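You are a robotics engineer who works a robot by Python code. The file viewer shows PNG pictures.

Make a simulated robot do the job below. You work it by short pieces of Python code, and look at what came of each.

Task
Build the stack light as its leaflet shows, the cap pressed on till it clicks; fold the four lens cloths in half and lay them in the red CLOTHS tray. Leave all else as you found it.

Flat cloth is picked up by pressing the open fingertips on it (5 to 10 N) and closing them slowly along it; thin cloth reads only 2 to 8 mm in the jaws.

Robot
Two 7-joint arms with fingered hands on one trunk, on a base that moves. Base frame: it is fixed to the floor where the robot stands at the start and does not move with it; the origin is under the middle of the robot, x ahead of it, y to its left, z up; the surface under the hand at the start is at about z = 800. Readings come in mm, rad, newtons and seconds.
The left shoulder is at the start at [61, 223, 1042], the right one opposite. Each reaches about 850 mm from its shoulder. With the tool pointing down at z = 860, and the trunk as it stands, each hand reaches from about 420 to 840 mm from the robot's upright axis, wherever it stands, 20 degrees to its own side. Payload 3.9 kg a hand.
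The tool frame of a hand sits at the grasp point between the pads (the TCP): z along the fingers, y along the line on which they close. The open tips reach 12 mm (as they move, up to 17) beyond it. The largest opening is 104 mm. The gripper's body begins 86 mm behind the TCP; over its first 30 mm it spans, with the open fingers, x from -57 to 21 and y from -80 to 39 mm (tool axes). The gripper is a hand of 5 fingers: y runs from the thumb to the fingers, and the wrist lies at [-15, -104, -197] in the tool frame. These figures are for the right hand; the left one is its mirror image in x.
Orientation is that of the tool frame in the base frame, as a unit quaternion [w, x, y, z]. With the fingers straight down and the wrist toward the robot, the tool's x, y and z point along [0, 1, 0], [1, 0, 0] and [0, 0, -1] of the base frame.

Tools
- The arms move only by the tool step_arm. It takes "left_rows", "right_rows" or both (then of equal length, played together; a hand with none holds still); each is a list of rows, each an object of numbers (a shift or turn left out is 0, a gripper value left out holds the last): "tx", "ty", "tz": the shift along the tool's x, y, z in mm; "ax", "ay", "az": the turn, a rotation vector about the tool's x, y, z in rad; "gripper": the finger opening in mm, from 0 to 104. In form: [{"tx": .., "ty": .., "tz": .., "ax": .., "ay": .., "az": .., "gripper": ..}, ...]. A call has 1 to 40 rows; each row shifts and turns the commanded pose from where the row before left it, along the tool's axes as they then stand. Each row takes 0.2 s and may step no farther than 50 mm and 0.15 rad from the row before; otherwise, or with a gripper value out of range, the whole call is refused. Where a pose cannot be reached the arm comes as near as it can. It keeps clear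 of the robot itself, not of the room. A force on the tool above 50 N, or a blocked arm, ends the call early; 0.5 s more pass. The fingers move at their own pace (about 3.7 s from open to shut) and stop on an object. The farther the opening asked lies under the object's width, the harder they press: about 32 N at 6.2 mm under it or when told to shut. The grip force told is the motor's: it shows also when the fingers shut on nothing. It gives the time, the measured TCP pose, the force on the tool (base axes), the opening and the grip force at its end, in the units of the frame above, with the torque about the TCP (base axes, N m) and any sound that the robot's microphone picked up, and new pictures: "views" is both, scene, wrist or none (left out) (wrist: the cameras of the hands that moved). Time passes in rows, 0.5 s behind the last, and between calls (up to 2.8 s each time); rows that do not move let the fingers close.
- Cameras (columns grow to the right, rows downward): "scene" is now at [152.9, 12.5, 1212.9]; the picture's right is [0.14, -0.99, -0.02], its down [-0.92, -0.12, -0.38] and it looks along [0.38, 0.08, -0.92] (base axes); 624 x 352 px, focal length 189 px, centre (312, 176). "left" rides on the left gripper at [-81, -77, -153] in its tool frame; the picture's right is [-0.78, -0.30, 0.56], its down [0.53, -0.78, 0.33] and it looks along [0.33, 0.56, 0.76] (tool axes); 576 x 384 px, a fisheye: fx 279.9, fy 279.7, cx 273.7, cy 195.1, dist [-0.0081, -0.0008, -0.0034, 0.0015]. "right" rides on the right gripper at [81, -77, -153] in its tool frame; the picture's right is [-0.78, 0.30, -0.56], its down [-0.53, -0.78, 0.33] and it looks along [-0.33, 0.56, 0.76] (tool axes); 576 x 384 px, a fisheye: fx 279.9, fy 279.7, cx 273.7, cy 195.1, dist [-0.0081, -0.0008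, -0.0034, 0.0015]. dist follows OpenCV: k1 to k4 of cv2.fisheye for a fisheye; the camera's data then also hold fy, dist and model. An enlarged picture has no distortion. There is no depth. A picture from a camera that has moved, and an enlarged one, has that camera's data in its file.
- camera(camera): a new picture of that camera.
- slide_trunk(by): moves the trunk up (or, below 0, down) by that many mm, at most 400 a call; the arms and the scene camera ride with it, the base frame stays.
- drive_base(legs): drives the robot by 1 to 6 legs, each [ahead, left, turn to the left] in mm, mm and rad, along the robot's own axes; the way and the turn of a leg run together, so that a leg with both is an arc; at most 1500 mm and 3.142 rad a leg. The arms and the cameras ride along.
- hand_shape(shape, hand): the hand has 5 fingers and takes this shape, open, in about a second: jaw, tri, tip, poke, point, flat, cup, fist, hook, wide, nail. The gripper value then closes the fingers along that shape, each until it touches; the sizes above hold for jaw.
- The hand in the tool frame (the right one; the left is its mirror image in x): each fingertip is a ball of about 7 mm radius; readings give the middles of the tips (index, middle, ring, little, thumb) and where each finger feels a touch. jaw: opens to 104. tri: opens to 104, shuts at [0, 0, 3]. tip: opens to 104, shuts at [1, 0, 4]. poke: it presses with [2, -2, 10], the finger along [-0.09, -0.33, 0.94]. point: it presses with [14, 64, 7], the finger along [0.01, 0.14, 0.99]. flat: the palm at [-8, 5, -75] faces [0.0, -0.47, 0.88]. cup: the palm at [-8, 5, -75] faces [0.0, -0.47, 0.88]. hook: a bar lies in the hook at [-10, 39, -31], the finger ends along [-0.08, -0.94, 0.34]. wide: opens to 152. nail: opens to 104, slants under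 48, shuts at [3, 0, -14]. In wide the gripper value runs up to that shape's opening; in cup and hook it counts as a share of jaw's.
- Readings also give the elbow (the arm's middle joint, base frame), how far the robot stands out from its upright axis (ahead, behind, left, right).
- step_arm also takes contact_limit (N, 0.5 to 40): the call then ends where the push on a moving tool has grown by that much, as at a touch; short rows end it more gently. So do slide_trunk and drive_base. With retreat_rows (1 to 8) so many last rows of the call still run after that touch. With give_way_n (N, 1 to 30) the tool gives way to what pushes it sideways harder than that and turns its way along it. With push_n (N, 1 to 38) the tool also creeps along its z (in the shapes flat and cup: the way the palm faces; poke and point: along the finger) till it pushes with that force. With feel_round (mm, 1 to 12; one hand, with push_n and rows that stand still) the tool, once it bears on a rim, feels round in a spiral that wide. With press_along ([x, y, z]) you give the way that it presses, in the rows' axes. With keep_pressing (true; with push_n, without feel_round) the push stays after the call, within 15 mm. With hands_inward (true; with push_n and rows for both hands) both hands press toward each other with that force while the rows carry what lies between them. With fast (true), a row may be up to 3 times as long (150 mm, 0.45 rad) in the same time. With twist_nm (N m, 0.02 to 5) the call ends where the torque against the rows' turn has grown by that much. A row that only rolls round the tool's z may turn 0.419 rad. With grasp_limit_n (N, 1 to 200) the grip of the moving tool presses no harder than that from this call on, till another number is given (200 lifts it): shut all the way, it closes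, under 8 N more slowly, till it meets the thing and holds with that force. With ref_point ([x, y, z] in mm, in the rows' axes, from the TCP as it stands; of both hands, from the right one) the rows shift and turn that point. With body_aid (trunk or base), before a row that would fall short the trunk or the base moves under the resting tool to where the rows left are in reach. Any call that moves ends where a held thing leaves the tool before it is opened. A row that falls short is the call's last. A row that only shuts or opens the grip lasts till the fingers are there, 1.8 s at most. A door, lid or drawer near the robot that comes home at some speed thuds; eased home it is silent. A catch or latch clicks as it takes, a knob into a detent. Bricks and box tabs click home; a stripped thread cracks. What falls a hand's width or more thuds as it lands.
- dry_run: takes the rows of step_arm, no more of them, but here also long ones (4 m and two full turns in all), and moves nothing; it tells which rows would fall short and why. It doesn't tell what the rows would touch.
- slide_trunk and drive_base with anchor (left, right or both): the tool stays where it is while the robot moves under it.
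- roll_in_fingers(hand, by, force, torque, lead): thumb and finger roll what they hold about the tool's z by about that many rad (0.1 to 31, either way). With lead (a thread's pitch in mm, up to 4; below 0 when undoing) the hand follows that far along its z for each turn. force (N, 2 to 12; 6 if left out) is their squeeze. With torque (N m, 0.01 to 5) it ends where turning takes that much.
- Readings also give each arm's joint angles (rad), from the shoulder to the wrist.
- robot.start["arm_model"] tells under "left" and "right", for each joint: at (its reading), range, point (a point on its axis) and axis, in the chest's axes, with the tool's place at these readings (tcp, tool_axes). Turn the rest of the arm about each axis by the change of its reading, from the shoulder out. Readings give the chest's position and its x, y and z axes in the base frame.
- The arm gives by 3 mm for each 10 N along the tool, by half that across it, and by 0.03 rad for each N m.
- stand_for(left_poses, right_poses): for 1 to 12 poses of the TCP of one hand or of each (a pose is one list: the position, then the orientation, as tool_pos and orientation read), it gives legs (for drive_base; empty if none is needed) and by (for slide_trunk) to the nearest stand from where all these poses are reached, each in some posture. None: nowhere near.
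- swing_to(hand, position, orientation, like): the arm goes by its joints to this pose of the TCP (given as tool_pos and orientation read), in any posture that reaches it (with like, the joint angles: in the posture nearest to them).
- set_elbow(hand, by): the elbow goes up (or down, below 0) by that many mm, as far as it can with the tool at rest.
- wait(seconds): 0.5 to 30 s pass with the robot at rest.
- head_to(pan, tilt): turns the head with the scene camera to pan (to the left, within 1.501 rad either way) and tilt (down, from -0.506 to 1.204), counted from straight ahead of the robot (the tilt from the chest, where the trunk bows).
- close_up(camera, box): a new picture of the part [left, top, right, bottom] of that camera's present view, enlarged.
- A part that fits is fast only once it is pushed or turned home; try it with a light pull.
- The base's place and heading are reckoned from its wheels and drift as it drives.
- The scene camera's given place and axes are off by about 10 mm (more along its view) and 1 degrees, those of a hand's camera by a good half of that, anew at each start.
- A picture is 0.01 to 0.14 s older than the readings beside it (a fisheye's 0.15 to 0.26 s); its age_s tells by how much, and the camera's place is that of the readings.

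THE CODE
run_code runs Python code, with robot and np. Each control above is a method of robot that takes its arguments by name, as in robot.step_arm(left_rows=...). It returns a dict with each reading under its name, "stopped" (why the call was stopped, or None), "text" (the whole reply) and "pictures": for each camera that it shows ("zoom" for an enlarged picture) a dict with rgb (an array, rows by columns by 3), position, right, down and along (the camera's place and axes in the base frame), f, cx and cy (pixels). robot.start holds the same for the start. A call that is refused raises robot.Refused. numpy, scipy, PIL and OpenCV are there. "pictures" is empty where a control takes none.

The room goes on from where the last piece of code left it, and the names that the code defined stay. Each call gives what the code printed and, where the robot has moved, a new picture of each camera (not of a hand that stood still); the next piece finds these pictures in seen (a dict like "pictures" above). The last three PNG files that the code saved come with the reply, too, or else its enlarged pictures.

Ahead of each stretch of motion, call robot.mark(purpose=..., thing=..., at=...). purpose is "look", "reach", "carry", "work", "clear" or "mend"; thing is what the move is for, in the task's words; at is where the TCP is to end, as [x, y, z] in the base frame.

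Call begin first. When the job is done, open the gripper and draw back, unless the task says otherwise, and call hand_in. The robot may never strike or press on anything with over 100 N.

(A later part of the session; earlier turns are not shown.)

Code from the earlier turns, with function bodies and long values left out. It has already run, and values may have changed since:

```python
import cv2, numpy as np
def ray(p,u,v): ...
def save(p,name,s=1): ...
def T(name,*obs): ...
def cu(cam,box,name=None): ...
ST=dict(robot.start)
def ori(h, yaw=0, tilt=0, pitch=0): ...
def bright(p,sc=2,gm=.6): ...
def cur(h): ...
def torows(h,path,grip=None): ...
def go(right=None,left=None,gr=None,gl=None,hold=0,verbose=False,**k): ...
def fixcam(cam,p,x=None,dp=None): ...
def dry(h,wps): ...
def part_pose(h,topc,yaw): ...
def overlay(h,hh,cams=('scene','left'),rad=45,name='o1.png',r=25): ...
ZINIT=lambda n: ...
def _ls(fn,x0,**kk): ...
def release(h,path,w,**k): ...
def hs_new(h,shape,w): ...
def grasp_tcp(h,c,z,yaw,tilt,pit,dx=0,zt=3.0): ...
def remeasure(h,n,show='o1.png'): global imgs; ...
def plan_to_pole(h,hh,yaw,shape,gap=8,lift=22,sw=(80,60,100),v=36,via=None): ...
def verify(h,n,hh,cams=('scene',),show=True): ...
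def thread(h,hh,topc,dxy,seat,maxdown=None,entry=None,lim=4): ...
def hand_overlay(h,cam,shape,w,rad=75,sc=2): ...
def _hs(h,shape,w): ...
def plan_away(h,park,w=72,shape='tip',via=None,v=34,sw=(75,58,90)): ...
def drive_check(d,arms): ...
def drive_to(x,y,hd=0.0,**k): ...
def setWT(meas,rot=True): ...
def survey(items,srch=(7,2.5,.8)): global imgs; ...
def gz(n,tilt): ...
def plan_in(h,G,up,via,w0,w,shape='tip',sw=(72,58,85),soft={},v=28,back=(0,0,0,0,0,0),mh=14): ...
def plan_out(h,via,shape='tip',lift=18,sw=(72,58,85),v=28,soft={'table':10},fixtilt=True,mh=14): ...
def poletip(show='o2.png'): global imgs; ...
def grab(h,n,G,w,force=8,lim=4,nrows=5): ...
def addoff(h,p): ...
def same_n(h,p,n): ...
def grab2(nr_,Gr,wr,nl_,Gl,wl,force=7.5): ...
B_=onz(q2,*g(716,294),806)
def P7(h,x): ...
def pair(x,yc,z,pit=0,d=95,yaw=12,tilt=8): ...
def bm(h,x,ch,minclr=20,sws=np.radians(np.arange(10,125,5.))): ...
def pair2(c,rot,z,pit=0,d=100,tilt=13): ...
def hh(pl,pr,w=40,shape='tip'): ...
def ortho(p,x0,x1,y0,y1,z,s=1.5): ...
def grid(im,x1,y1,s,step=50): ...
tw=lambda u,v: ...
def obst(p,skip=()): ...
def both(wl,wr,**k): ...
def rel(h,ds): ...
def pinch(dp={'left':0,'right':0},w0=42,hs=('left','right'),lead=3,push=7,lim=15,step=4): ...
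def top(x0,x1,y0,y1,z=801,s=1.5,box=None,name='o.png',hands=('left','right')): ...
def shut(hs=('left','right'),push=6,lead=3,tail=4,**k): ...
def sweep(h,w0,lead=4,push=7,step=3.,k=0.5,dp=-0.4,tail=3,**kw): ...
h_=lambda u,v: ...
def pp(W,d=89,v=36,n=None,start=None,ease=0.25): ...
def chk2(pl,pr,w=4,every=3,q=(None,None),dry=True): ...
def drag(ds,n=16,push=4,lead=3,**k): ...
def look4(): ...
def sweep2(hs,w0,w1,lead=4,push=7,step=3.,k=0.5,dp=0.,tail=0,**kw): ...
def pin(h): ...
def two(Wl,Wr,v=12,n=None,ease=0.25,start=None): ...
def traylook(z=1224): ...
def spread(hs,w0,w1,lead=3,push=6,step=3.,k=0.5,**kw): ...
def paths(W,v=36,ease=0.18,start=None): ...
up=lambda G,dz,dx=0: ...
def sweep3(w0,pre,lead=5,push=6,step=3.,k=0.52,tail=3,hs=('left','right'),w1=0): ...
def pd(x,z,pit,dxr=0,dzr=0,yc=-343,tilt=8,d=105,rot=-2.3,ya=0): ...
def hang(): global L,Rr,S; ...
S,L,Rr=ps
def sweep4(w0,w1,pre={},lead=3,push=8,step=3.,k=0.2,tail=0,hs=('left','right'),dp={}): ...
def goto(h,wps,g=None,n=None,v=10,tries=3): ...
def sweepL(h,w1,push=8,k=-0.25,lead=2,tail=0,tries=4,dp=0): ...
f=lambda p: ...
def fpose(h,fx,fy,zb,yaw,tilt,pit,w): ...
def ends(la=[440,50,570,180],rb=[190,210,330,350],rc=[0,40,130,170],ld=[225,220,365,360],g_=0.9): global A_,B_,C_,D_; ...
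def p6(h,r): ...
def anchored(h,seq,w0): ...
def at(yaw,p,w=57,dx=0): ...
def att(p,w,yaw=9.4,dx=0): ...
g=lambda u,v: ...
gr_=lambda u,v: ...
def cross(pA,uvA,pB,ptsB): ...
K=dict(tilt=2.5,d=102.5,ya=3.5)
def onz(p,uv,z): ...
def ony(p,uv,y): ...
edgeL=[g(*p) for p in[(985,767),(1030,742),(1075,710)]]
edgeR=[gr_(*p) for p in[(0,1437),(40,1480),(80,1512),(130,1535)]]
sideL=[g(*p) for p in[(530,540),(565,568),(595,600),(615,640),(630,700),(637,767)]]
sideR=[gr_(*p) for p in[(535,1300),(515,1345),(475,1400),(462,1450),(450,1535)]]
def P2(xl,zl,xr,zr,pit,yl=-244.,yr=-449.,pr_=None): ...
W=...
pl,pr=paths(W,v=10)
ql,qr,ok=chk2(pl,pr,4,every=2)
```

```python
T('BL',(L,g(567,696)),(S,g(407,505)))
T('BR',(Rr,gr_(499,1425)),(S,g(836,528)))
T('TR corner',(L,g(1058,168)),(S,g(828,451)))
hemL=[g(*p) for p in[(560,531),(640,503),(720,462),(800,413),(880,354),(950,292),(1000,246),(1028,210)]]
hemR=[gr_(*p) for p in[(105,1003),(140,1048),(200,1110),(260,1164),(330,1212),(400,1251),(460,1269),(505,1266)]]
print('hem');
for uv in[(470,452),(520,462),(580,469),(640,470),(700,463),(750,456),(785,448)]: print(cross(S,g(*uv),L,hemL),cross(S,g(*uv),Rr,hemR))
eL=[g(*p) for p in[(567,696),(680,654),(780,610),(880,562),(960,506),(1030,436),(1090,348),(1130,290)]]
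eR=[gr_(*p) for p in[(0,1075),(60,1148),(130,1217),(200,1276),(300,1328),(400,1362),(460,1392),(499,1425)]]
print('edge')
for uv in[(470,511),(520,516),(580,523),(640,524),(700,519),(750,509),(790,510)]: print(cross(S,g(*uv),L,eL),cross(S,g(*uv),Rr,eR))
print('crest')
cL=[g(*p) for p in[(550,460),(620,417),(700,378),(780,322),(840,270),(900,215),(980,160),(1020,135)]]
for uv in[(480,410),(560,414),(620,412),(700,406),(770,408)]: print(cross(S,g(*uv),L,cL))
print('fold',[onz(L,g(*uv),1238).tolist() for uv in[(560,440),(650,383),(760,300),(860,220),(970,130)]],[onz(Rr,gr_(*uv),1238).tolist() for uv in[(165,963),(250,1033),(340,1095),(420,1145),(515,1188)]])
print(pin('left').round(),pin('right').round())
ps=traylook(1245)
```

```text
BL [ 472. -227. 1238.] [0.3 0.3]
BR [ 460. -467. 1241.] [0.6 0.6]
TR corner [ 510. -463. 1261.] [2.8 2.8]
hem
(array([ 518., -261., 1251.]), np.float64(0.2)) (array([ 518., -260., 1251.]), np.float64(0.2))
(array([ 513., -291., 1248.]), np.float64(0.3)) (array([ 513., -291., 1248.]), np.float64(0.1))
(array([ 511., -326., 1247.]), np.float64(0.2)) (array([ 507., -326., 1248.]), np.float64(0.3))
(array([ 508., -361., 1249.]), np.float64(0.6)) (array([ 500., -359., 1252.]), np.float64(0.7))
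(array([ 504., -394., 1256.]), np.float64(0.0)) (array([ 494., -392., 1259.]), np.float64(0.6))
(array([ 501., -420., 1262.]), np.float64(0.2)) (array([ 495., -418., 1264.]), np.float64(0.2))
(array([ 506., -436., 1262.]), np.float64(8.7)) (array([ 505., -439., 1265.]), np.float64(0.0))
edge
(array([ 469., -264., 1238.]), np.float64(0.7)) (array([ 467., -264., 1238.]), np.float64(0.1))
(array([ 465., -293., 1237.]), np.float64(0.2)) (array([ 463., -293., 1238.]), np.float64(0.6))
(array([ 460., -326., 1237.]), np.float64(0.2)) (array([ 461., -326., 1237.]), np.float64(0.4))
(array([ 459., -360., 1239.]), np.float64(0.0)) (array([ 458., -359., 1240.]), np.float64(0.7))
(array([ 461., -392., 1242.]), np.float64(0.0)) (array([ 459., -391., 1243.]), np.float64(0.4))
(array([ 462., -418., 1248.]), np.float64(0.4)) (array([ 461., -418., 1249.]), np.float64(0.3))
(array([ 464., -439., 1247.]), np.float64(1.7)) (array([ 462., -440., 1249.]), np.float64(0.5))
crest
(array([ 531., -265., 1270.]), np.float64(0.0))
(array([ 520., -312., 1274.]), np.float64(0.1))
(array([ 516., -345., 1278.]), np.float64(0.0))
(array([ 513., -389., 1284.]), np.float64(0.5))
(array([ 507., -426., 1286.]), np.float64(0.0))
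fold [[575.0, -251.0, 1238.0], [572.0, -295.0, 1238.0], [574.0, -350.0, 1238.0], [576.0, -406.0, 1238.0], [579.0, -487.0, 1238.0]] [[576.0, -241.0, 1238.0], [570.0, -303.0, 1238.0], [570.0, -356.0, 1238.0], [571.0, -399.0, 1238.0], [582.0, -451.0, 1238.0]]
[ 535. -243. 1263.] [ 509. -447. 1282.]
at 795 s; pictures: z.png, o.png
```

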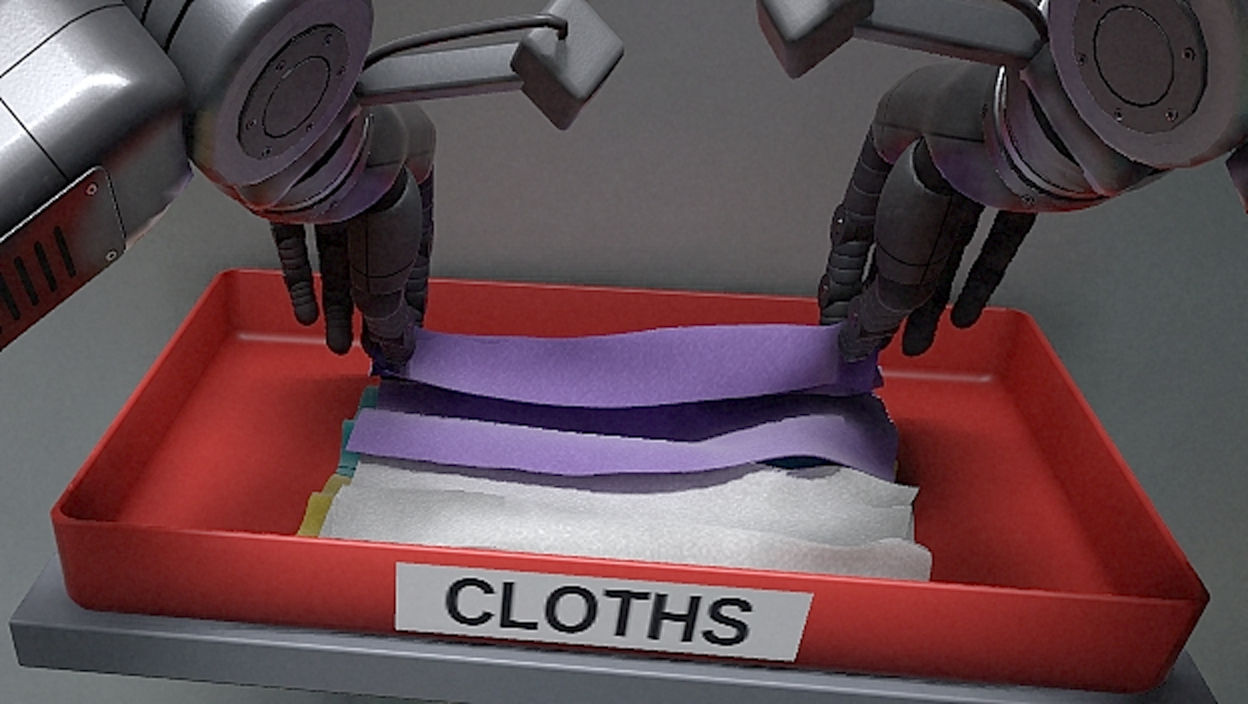

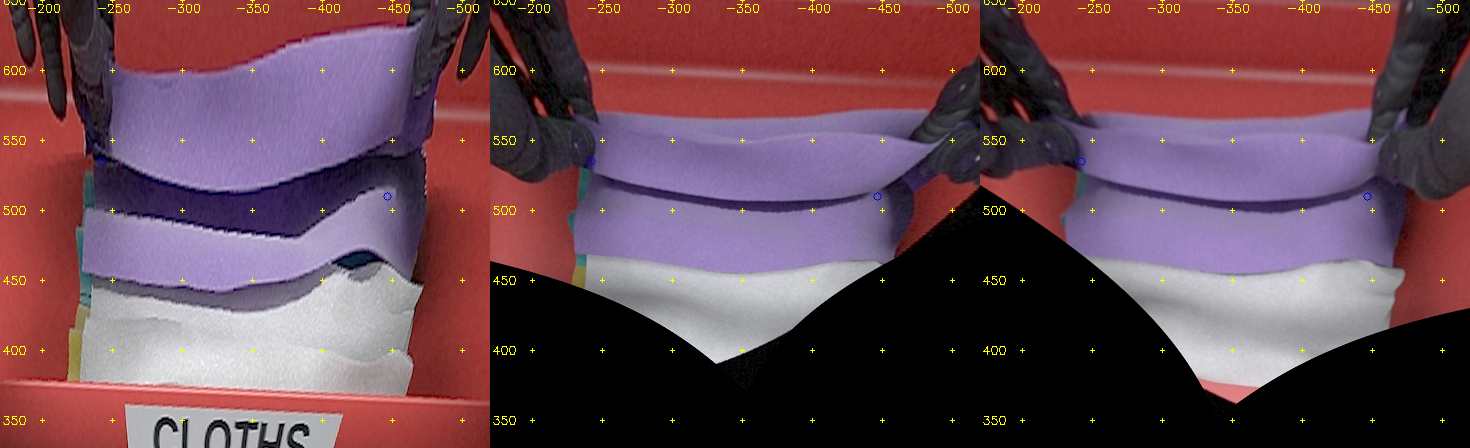

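```python
W=[P2(521,1262,493,1280,7,-242,-446.5),P2(517,1259,488,1275,1,-241.5,-446.5),P2(518.5,1252,490,1266,0.5,-241.5,-446.5)]
pl,pr=paths(W,v=6)
print([round(float(np.linalg.norm(a[:3]-b[:3]))) for a,b in zip(pl,pr)])
ql,qr,ok=chk2(pl,pr,4,every=3)
if ok:
    robot.mark(purpose='work',thing='purple lens cloth',at=[float(v) for v in pl[-1,:3]])
    r=go(left=pl,right=pr)
    hang()
```

```text
[207, 207, 207, 207, 208, 208, 207]
0 [530, -242, 1262, -6, 2, 19] shelf:27 rim:57 | sw 69 arm rim:54 rim:77 rim:101 | j2 0.70
3 [519, -242, 1261, -6, 2, 4] shelf:29 rim:57 | sw 67 arm rim:73 rim:94 rim:120 | j2 0.58
6 [518, -242, 1252, -6, 2, 0] shelf:19 rim:55 | sw 67 arm rim:74 rim:93 rim:115 | j2 0.54
0 [503, -447, 1280, 1, 2, 19] shelf:46 rim:59 | sw 68 arm rim:64 rim:93 rim:120 | j6 0.69
3 [491, -446, 1279, 1, 2, 4] shelf:47 rim:56 | sw 66 arm rim:76 rim:106 rim:138 | j6 0.52
6 [490, -446, 1266, 1, 2, 0] shelf:33 rim:51 | sw 66 arm rim:72 rim:100 rim:130 | j6 0.49
hands 10.0
every row is in reach
t 799.9 stopped: None | base [-153.9, -291.1, -0.018] chest [-178.8, -295.7, 1274.1] [0.9999, -0.0162, -0.0033]
   right [490.2, -446.1, 1266.2, 1.5, 2.4, 0.4] F [-0.7, -0.6, 0.2] T [0.09, -0.05, 0.04] w 4.1 ff 32.2 sw 65 E [162.0, -622.0, 1318.0] q [1.679, 0.358, -1.075, 1.073, 1.042, -1.524, 0.581]
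   left [519.0, -241.5, 1252.2, -5.8, 2.2, 0.6] F [0.4, -0.9, -0.9] T [0.09, 0.0, 0.06] w 3.9 ff 31.7 sw 66 E [185.0, -50.0, 1324.0] q [1.695, 0.14, -1.089, 0.829, 0.998, -1.433, 0.538]
   > left joints allow a turn about the tool's z of: [0.698, -0.698]
   > right joints allow a turn about the tool's z of: [1.047, -1.047]
at 800 s; pictures: scene, right, left, o.png, z.png
```

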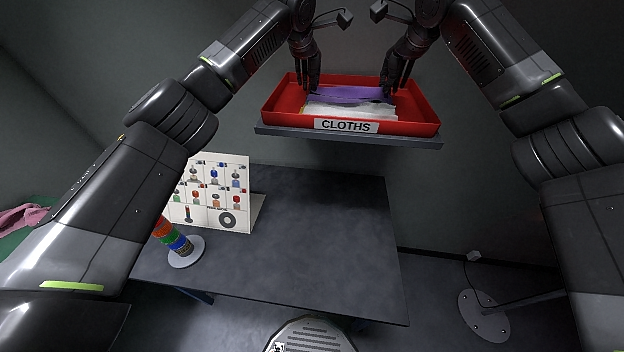

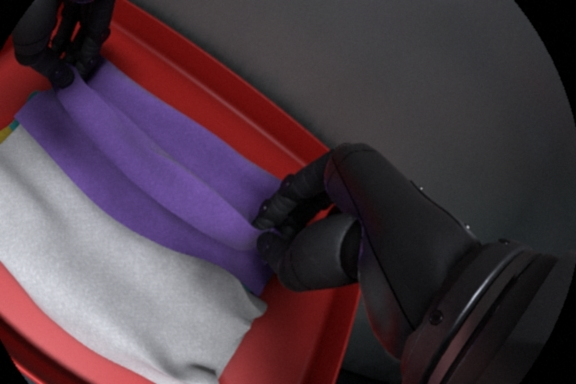

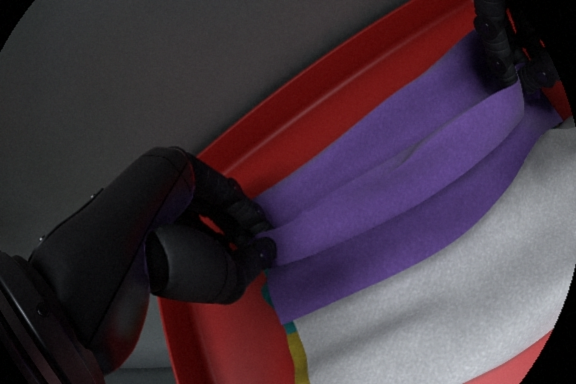

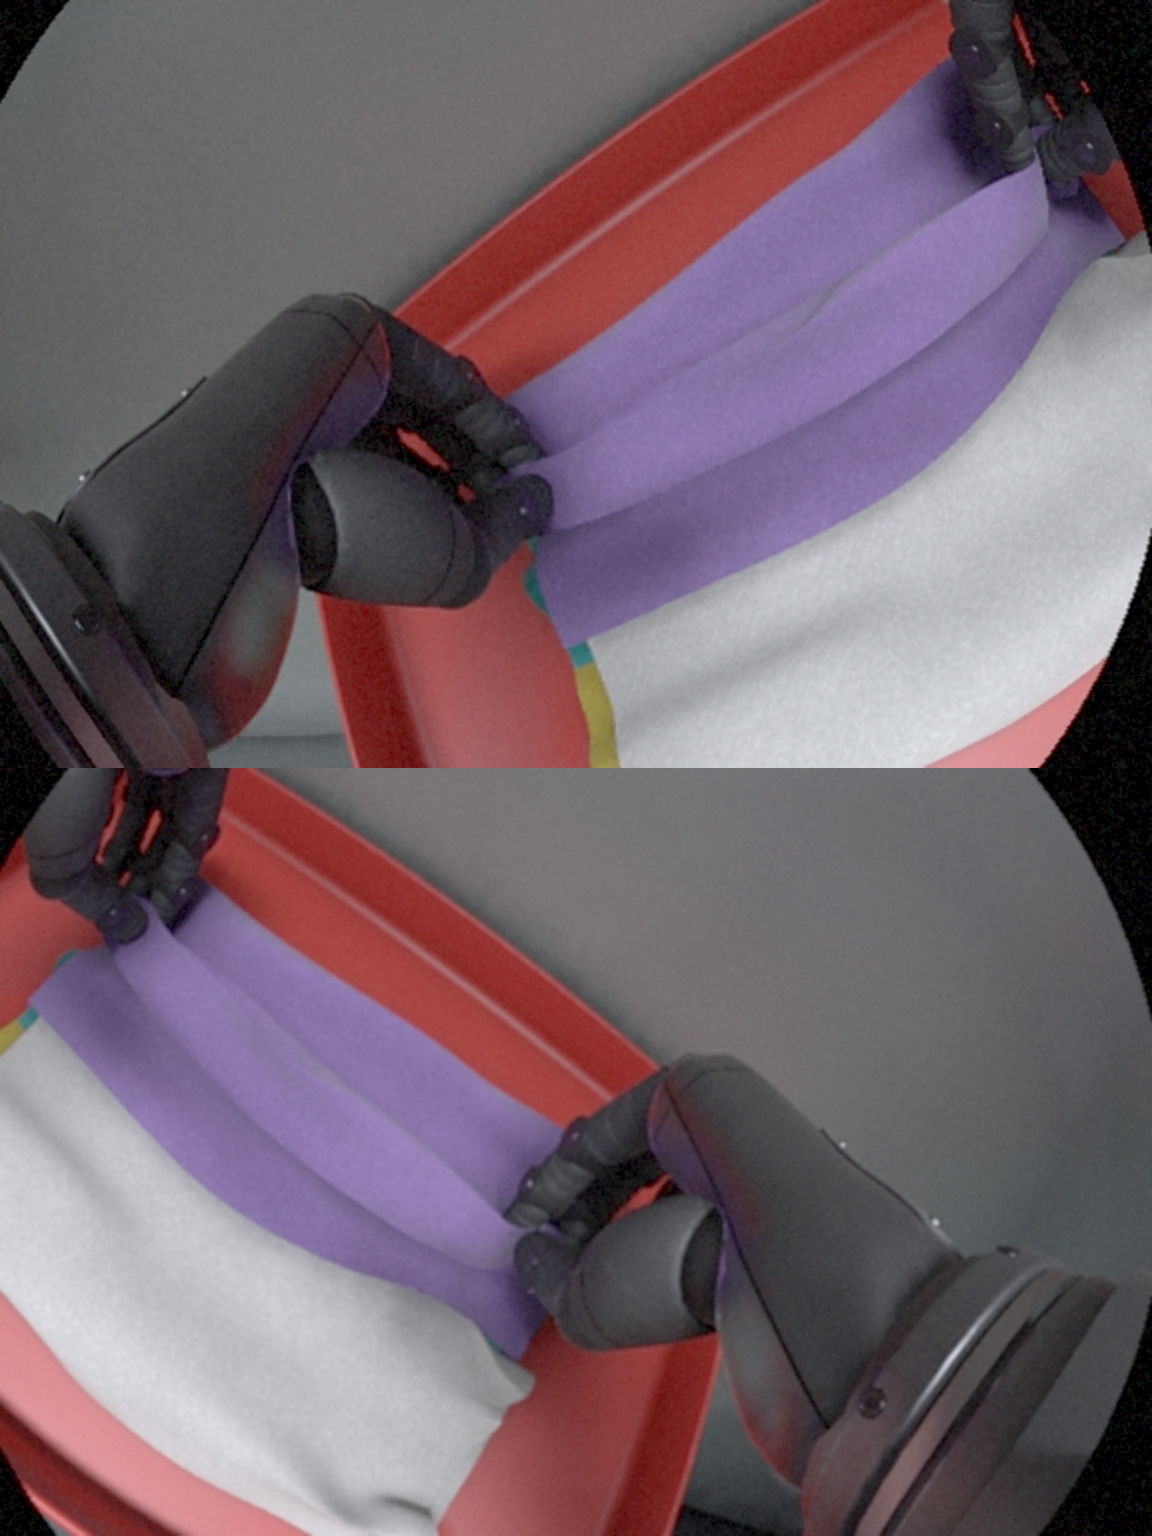

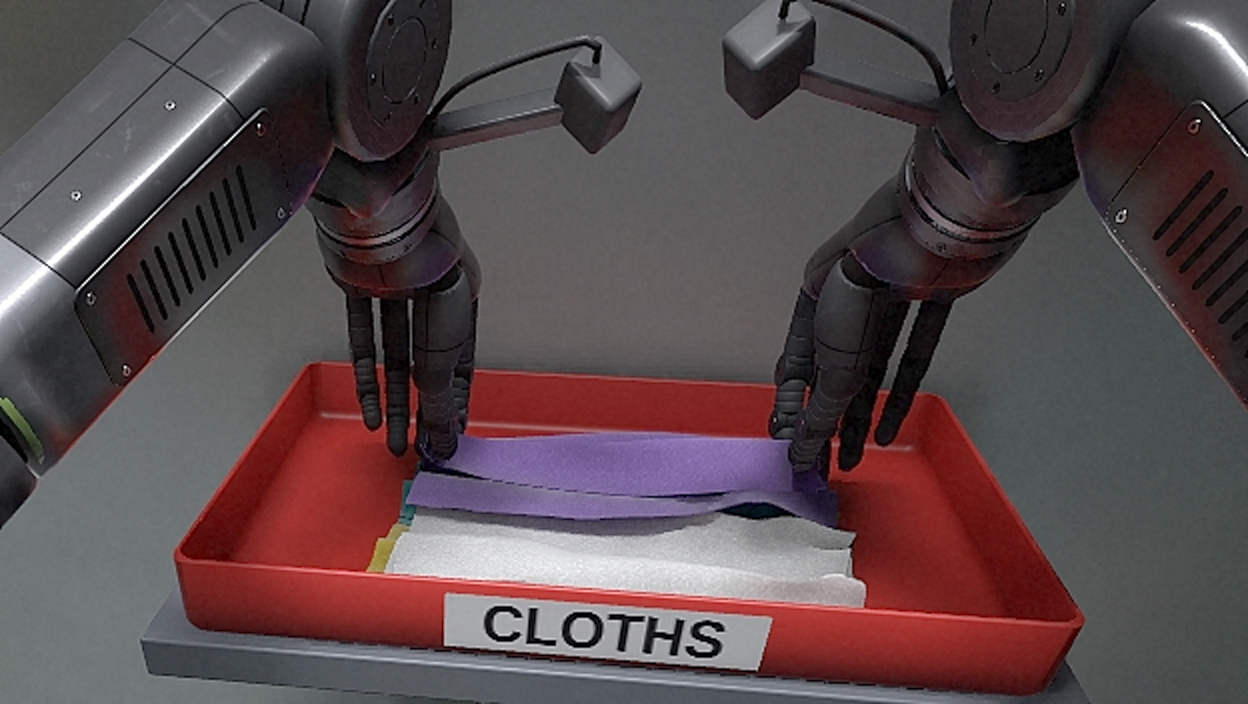

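```python
T('BL',(L,g(564,649)),(Rr,gr_(28,1002)),(S,g(407,504)))
T('BR',(L,g(1125,238)),(Rr,gr_(521,1360)),(S,g(836,527)))
hemL=[g(*p) for p in[(560,531),(640,504),(720,468),(800,426),(880,376),(950,326),(1010,269),(1045,222)]]
hemR=[gr_(*p) for p in[(112,955),(140,1000),(200,1072),(260,1132),(330,1192),(400,1238),(460,1262),(505,1269)]]
print('hem');
for uv in[(470,476),(520,484),(580,491),(640,495),(700,496),(750,493),(785,490)]: print(cross(S,g(*uv),L,hemL),cross(S,g(*uv),Rr,hemR))
eL=[g(*p) for p in[(564,649),(680,598),(780,553),(880,500),(960,440),(1020,370),(1065,295),(1125,238)]]
eR=[gr_(*p) for p in[(28,1002),(80,1072),(150,1140),(220,1200),(300,1248),(400,1282),(470,1317),(521,1360)]]
print('edge')
for uv in[(470,509),(520,514),(580,519),(640,518),(700,513),(750,503),(790,507)]: print(cross(S,g(*uv),L,eL),cross(S,g(*uv),Rr,eR))
print('fold',[onz(L,g(*uv),1238).tolist() for uv in[(515,395),(640,305),(760,210),(850,140),(950,62)]],[onz(Rr,gr_(*uv),1238).tolist() for uv in[(210,885),(290,945),(390,1012),(480,1078),(560,1128)]])
ends(la=[470,30,576,136],rb=[210,210,320,320],rc=[10,30,120,140],ld=[220,210,340,330],g_=0.5)
```

```text
BL [ 473. -227. 1238.] [0.9 0.4 0.5]
BR [ 465. -467. 1239.] [1.6 1.  0.9]
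hem
(array([ 504., -262., 1243.]), np.float64(0.2)) (array([ 504., -262., 1243.]), np.float64(0.5))
(array([ 498., -292., 1242.]), np.float64(0.1)) (array([ 497., -292., 1242.]), np.float64(0.8))
(array([ 492., -327., 1242.]), np.float64(0.6)) (array([ 490., -326., 1243.]), np.float64(0.1))
(array([ 488., -361., 1243.]), np.float64(0.6)) (array([ 484., -360., 1244.]), np.float64(0.4))
(array([ 486., -394., 1244.]), np.float64(0.4)) (array([ 481., -393., 1247.]), np.float64(0.7))
(array([ 486., -421., 1247.]), np.float64(0.1)) (array([ 482., -421., 1249.]), np.float64(0.5))
(array([ 488., -439., 1248.]), np.float64(4.5)) (array([ 489., -441., 1249.]), np.float64(0.4))
edge
(array([ 470., -264., 1238.]), np.float64(0.6)) (array([ 466., -265., 1239.]), np.float64(0.7))
(array([ 466., -293., 1238.]), np.float64(0.4)) (array([ 463., -293., 1239.]), np.float64(0.2))
(array([ 461., -327., 1239.]), np.float64(0.6)) (array([ 460., -326., 1240.]), np.float64(0.7))
(array([ 458., -359., 1243.]), np.float64(0.3)) (array([ 459., -359., 1242.]), np.float64(0.6))
(array([ 461., -391., 1246.]), np.float64(0.2)) (array([ 462., -391., 1245.]), np.float64(0.4))
(array([ 466., -418., 1250.]), np.float64(0.2)) (array([ 466., -418., 1250.]), np.float64(0.1))
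(array([ 464., -440., 1250.]), np.float64(0.5)) (array([ 467., -440., 1249.]), np.float64(0.1))
fold [[570.0, -249.0, 1238.0], [567.0, -309.0, 1238.0], [568.0, -367.0, 1238.0], [569.0, -417.0, 1238.0], [570.0, -487.0, 1238.0]] [[571.0, -245.0, 1238.0], [567.0, -298.0, 1238.0], [568.0, -354.0, 1238.0], [566.0, -403.0, 1238.0], [569.0, -447.0, 1238.0]]
at 803 s; pictures: z.png
```

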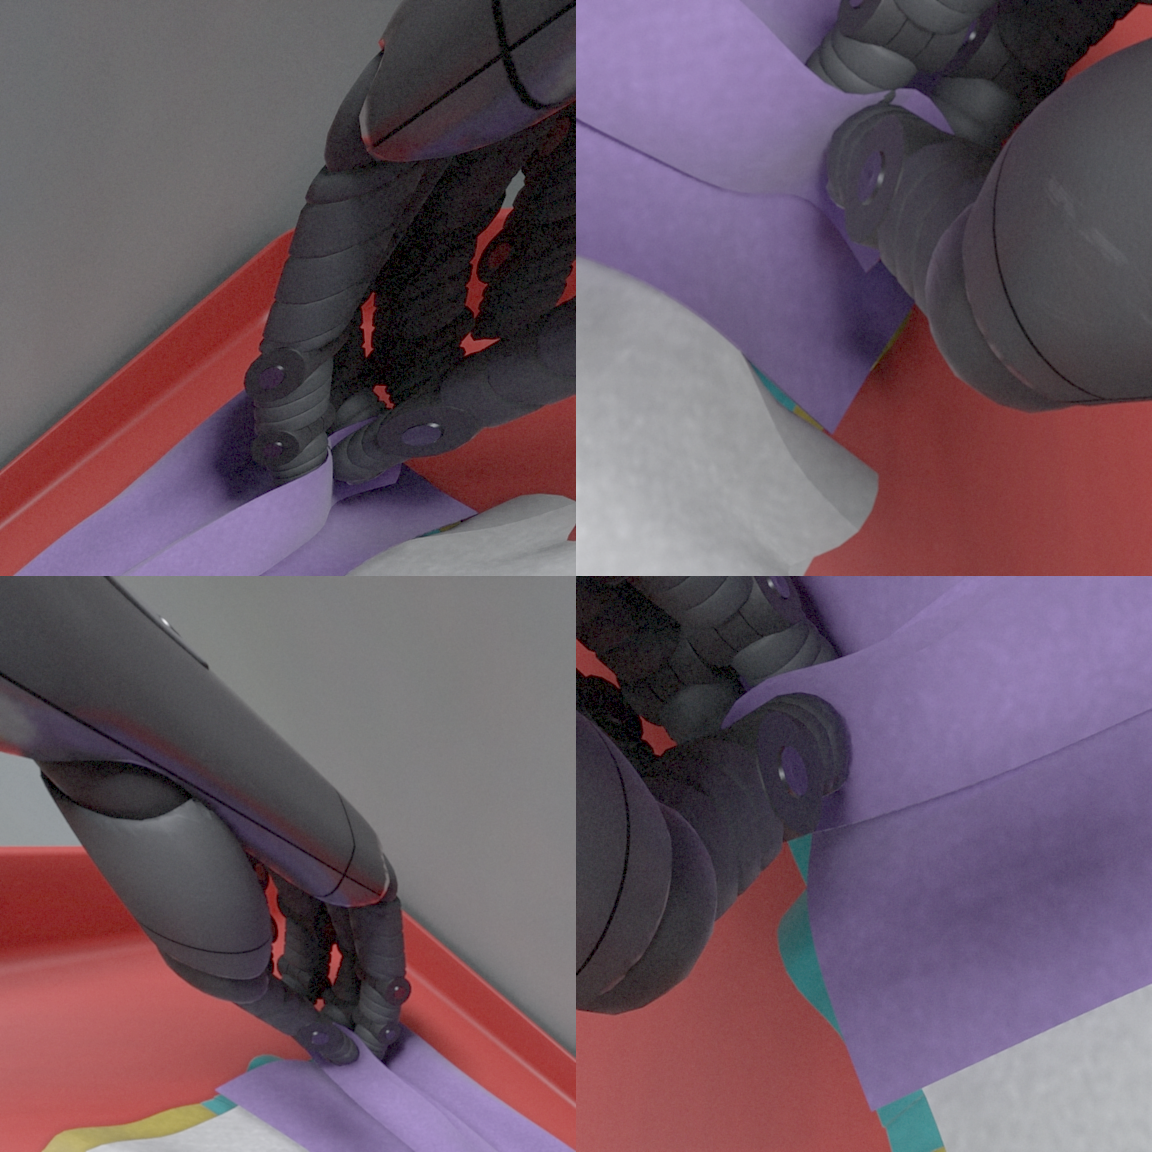

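```python
wl=[None,None,None,9,12,15,18,21,24,27,27]; wr=[None,None,None,9,12,15,18,21,21,21,21]
def strokes(h,ws,dz,k,dp=0):
    y=np.radians(cur(h)[3]); out=[]
    for i,w in enumerate(ws):
        b=0 if w is None else (w-4)*k
        out.append([-b*np.cos(y),-b*np.sin(y),dz*min(1,(i+1)/2),0,0,dp*min(1,(i+1)/len(ws))])
    return rel(h,out)
pl=strokes('left',wl,-4,0.2,0.5); pr=strokes('right',wr,-8,0.15,0.5)
print(robot.dry_run(left_rows=torows('left',pl),right_rows=torows('right',pr))['text'].split('\n')[0])
robot.mark(purpose='work',thing='purple lens cloth',at=[float(v) for v in pl[-1,:3]])
r=go(left=pl,right=pr,gl=wl,gr=wr,push_n=1.5)
hang()
```

```text
every row is in reach
t 808.8 stopped: None | base [-153.9, -291.1, -0.018] chest [-178.9, -295.8, 1274.1] [0.9999, -0.0162, -0.0032]
   right [488.3, -446.3, 1257.3, 1.4, 2.4, 0.8] F [-0.2, -0.6, 0.5] T [0.06, 0.0, 0.03] w 19.1 ff 0.0 sw 65 E [161.0, -628.0, 1311.0] q [1.656, 0.377, -1.075, 1.117, 1.031, -1.515, 0.604]
   left [514.3, -242.0, 1245.2, -5.9, 2.7, 1.3] F [-0.1, 0.0, -1.0] T [-0.03, -0.07, 0.01] w 26.0 ff 0.1 sw 66 E [185.0, -40.0, 1315.0] q [1.667, 0.169, -1.087, 0.906, 0.986, -1.435, 0.576]
   > left joints allow a turn about the tool's z of: [0.873, -0.873]
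   > right joints allow a turn about the tool's z of: [1.222, -1.047]
at 809 s; pictures: scene, right, left, o.png, z.png
```

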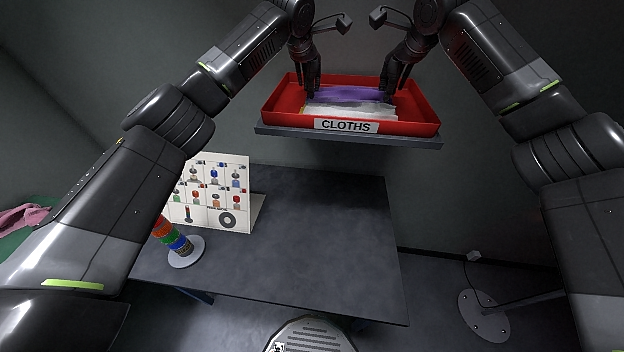

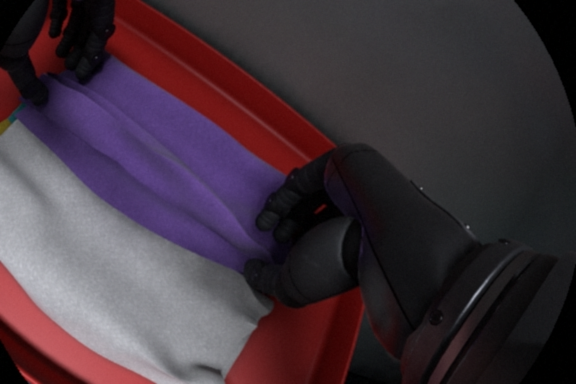

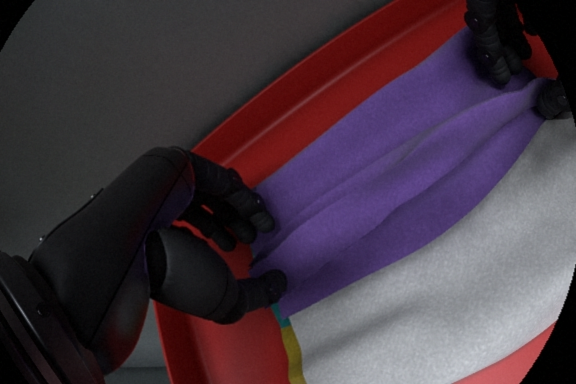

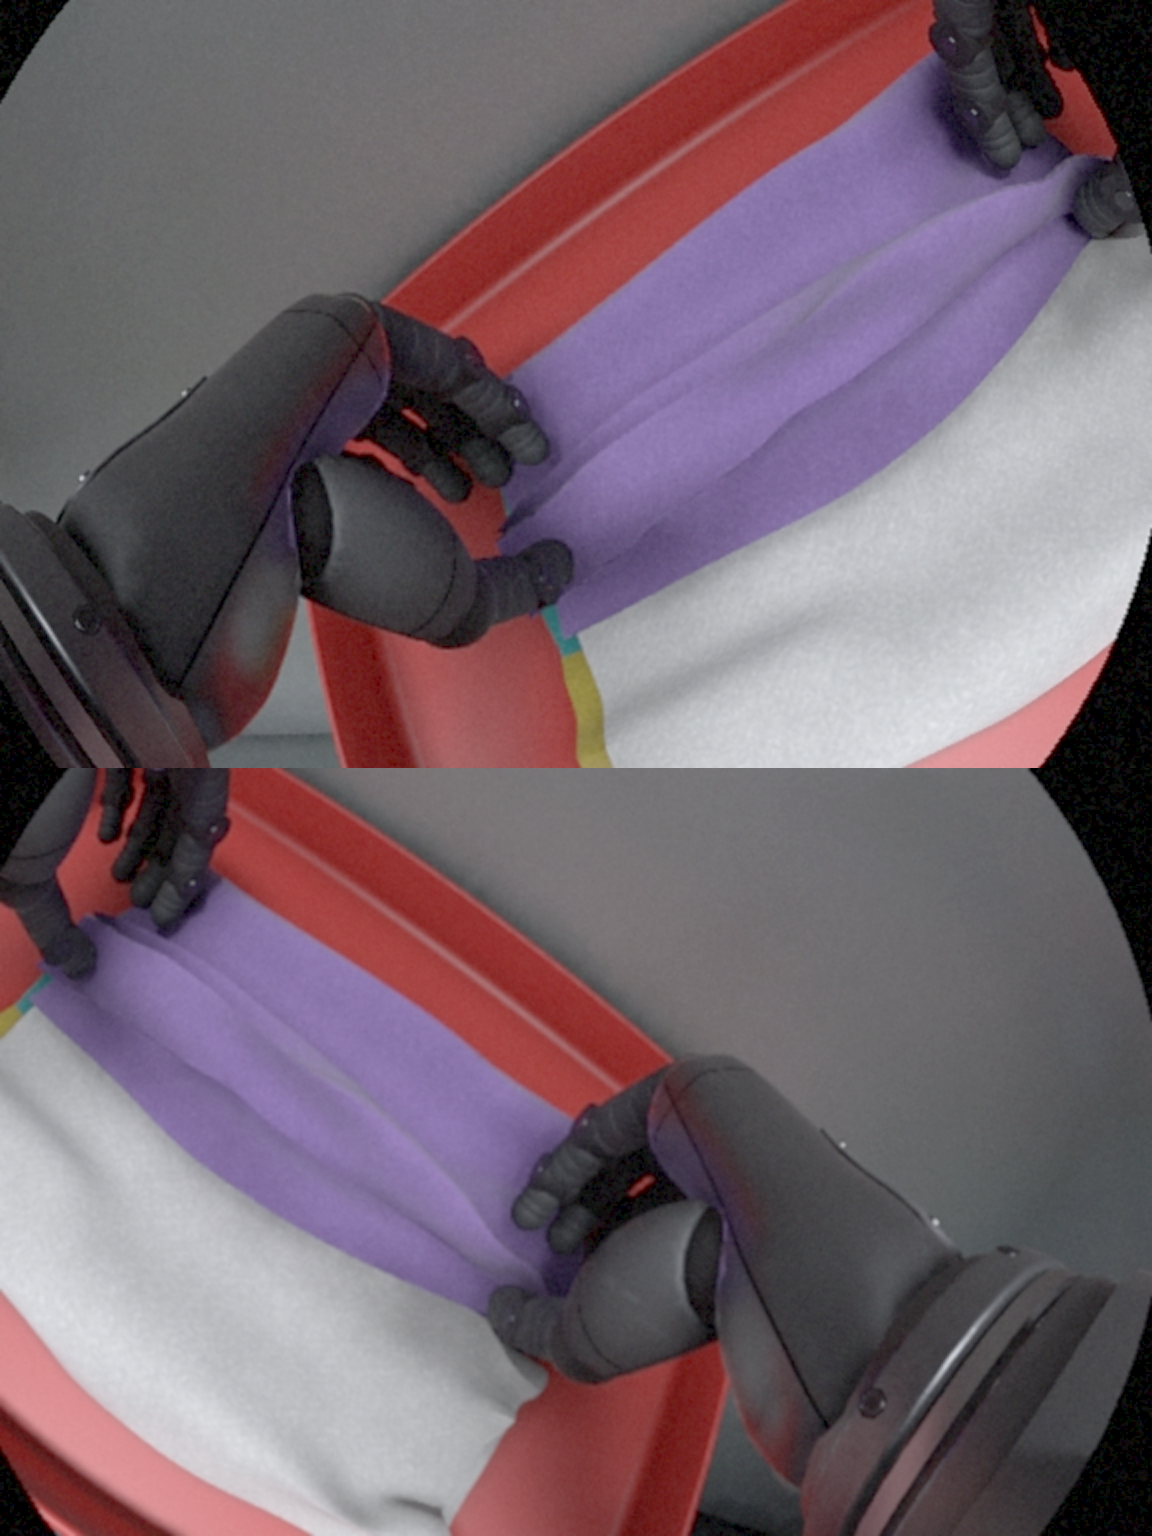

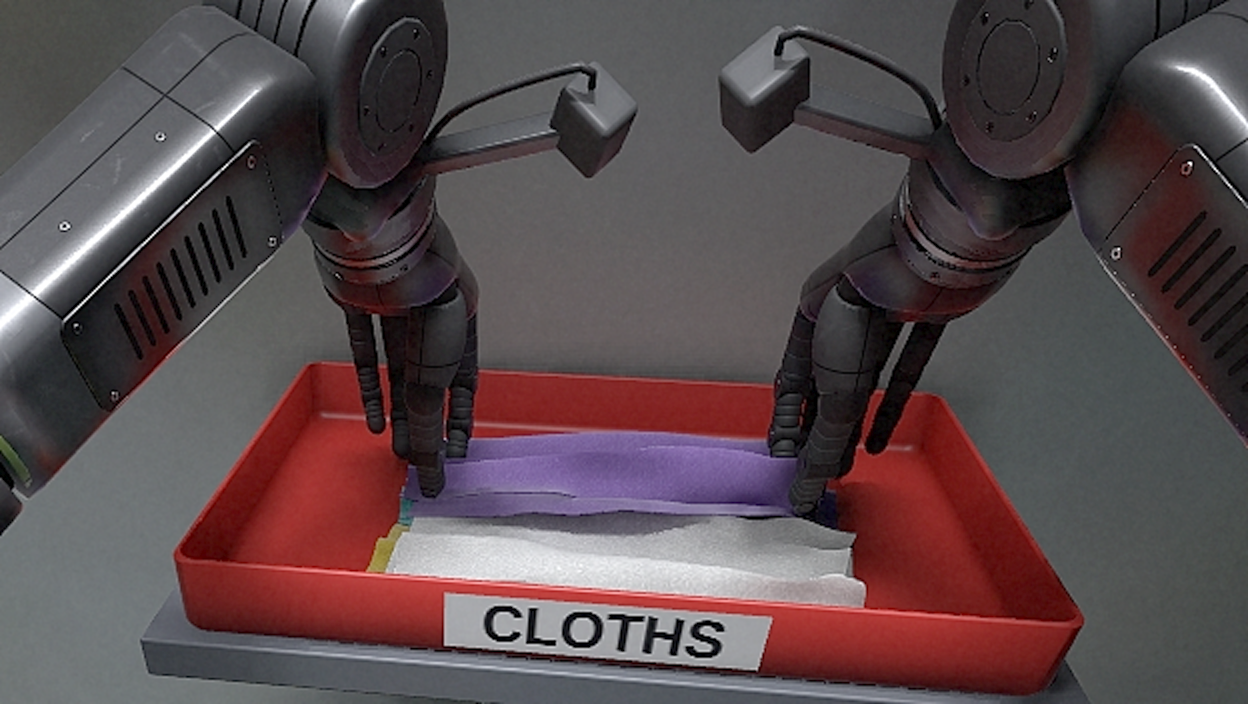

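```python
ends(la=[480,40,576,136],rb=[220,230,310,320],rc=[0,50,96,146],ld=[230,240,320,330],g_=0.5)
c=fixcam('scene',cu('scene',[300,75,400,115])); save(bright(c,2.2,.6),'o.png')
```

```text
at 809 s; pictures: z.png, o.png
```

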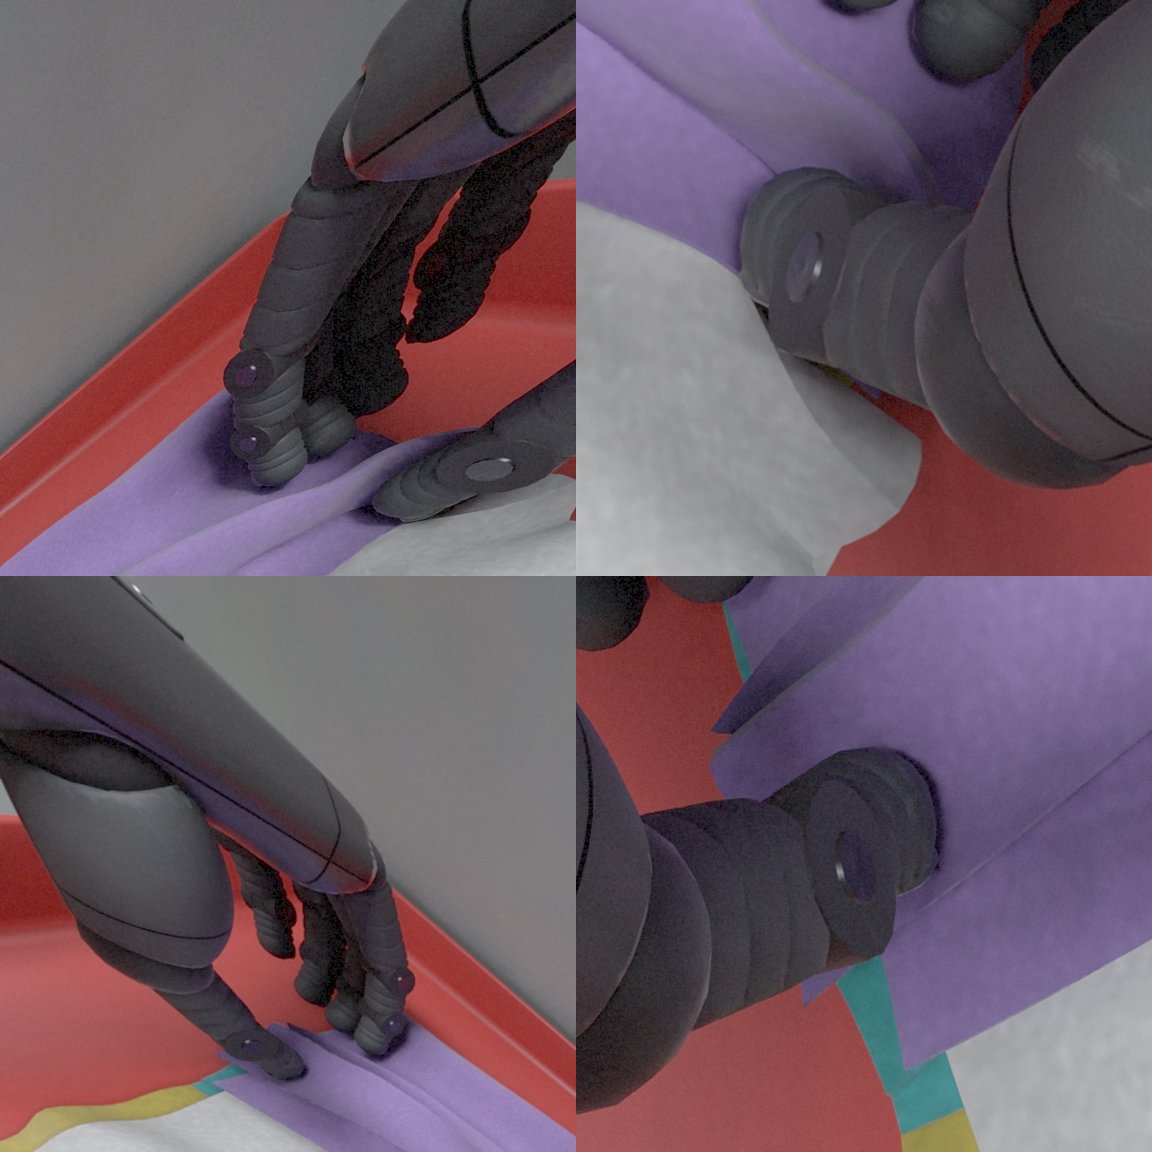

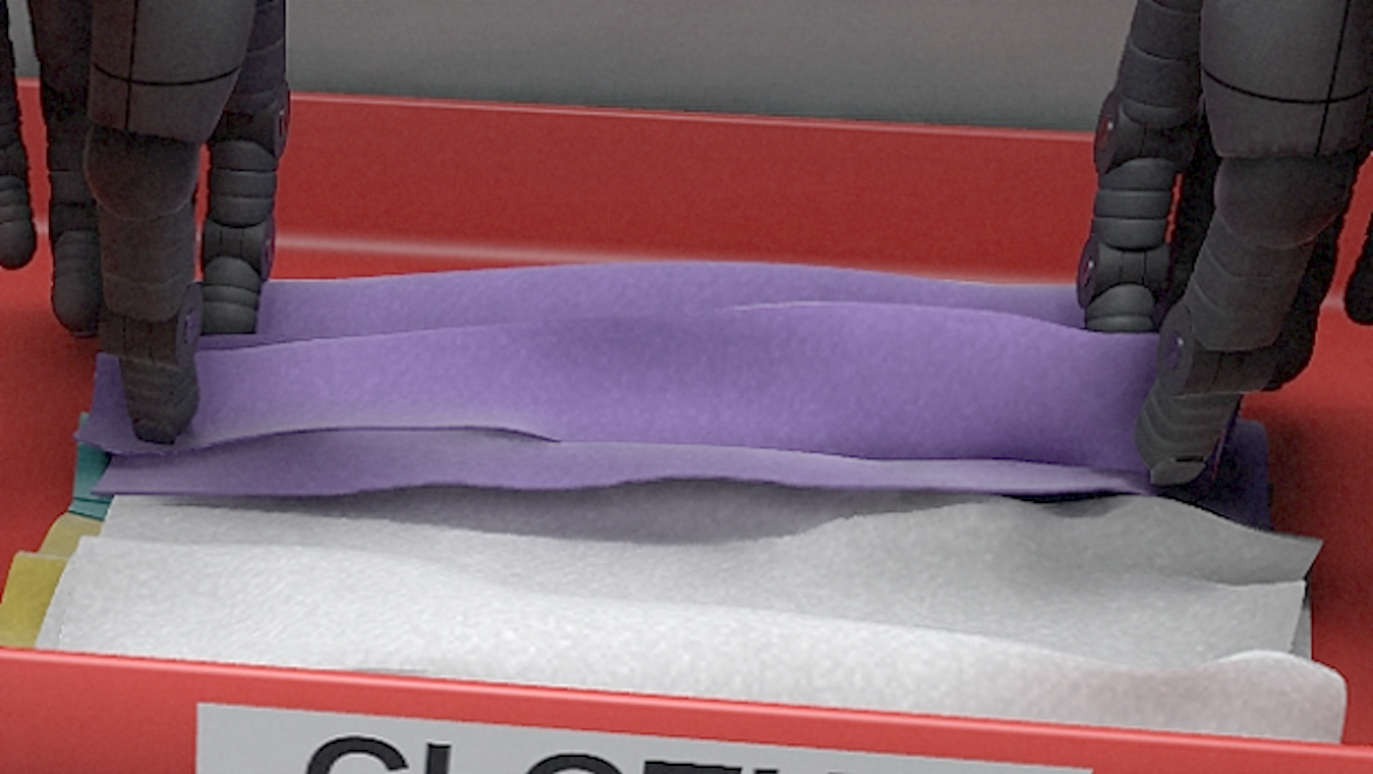

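```python
q=lambda u,v:((u+.5)/2.2-.5,(v+.5)/2.2-.5)
T('TL',(D_,(805-576,1005-576)),(C_,(217,1057-576)),(c,q(76,437)))
T('BL',(D_,(904-576,1072-576)),(C_,(211,1077-576)),(c,q(92,492)))
T('BR',(B_,(878-576,400)),(c,q(1270,532)))
hemL=[g(*p) for p in[(575,580),(620,550),(660,522),(740,465),(800,414),(860,372),(940,305),(1000,260),(1060,218)]]
hemR=[gr_(*p) for p in[(75,990),(130,1030),(200,1072),(260,1122),(330,1178),(400,1222),(460,1260),(495,1287)]]
print('hem')
for uv in[(300,430),(450,427),(600,442),(750,448),(900,460),(1050,462),(1130,470)]: print(cross(c,q(*uv),L,hemL),cross(c,q(*uv),Rr,hemR))
eL=[g(*p) for p in[(566,638),(680,578),(780,527),(880,472),(960,405),(1030,318),(1088,240)]]
eR=[gr_(*p) for p in[(33,1003),(100,1072),(170,1140),(250,1205),(330,1252),(410,1282),(487,1316)]]
print('edge')
for uv in[(300,493),(450,484),(600,486),(750,479),(900,490),(1050,493),(1130,494)]: print(cross(c,q(*uv),L,eL),cross(c,q(*uv),Rr,eR))
for h in('left','right'):
    a=cur(h);R=ori(h,*a[3:]); print([np.round(a[:3]+R@np.array(t),1) for t in ST[h+'_fingertips']])
```

```text
TL [ 481. -223. 1238.] [0.2 0.7 0.7]
BL [ 472. -227. 1231.] [1.3 1.6 0.5]
BR [ 463. -469. 1238.] [0.4 0.4]
hem
(array([ 486., -270., 1240.]), np.float64(0.1)) (array([ 483., -270., 1241.]), np.float64(0.4))
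(array([ 486., -302., 1242.]), np.float64(0.0)) (array([ 486., -302., 1242.]), np.float64(0.5))
(array([ 488., -334., 1239.]), np.float64(0.1)) (array([ 486., -334., 1240.]), np.float64(0.3))
(array([ 487., -365., 1240.]), np.float64(0.3)) (array([ 482., -364., 1242.]), np.float64(0.8))
(array([ 487., -397., 1239.]), np.float64(0.1)) (array([ 482., -396., 1241.]), np.float64(0.0))
(array([ 482., -426., 1242.]), np.float64(0.5)) (array([ 481., -426., 1242.]), np.float64(0.5))
(array([ 480., -442., 1242.]), np.float64(0.1)) (array([ 479., -442., 1242.]), np.float64(0.3))
edge
(array([ 470., -271., 1234.]), np.float64(0.4)) (array([ 468., -272., 1235.]), np.float64(0.2))
(array([ 465., -303., 1239.]), np.float64(0.5)) (array([ 463., -303., 1240.]), np.float64(0.8))
(array([ 461., -333., 1242.]), np.float64(0.4)) (array([ 460., -333., 1243.]), np.float64(0.3))
(array([ 459., -363., 1246.]), np.float64(0.3)) (array([ 457., -363., 1247.]), np.float64(0.3))
(array([ 463., -393., 1243.]), np.float64(0.4)) (array([ 460., -393., 1244.]), np.float64(0.1))
(array([ 466., -424., 1242.]), np.float64(0.7)) (array([ 466., -424., 1243.]), np.float64(0.7))
(array([ 468., -440., 1243.]), np.float64(0.4)) (array([ 467., -440., 1243.]), np.float64(0.4))
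[array([ 533.4, -250.2, 1241.1]), array([ 537.3, -233.5, 1241.2]), array([ 537.8, -216.5, 1244. ]), array([ 541.4, -201.5, 1255.1]), array([ 492.9, -240.6, 1241.2])]
[array([ 505.9, -439.7, 1253.9]), array([ 505.8, -457.2, 1252.8]), array([ 507.3, -473. , 1256.8]), array([ 508.7, -488.7, 1268. ]), array([ 470.7, -446.4, 1254.2])]
at 809 s; pictures: none, as the robot has not moved
```

```python
A_=fixcam('left',cu('left',[490,60,576,146])); c2=fixcam('scene',cu('scene',[362,85,402,112])); B_=fixcam('right',cu('right',[180,200,300,320]))
a=bright(A_,1.2,.5); b=bright(B_,1.2,.5)
save(np.hstack([a,b]),'z.png'); save(bright(c2,2,.5),'o.png')
```

```text
at 809 s; pictures: z.png, o.png
```

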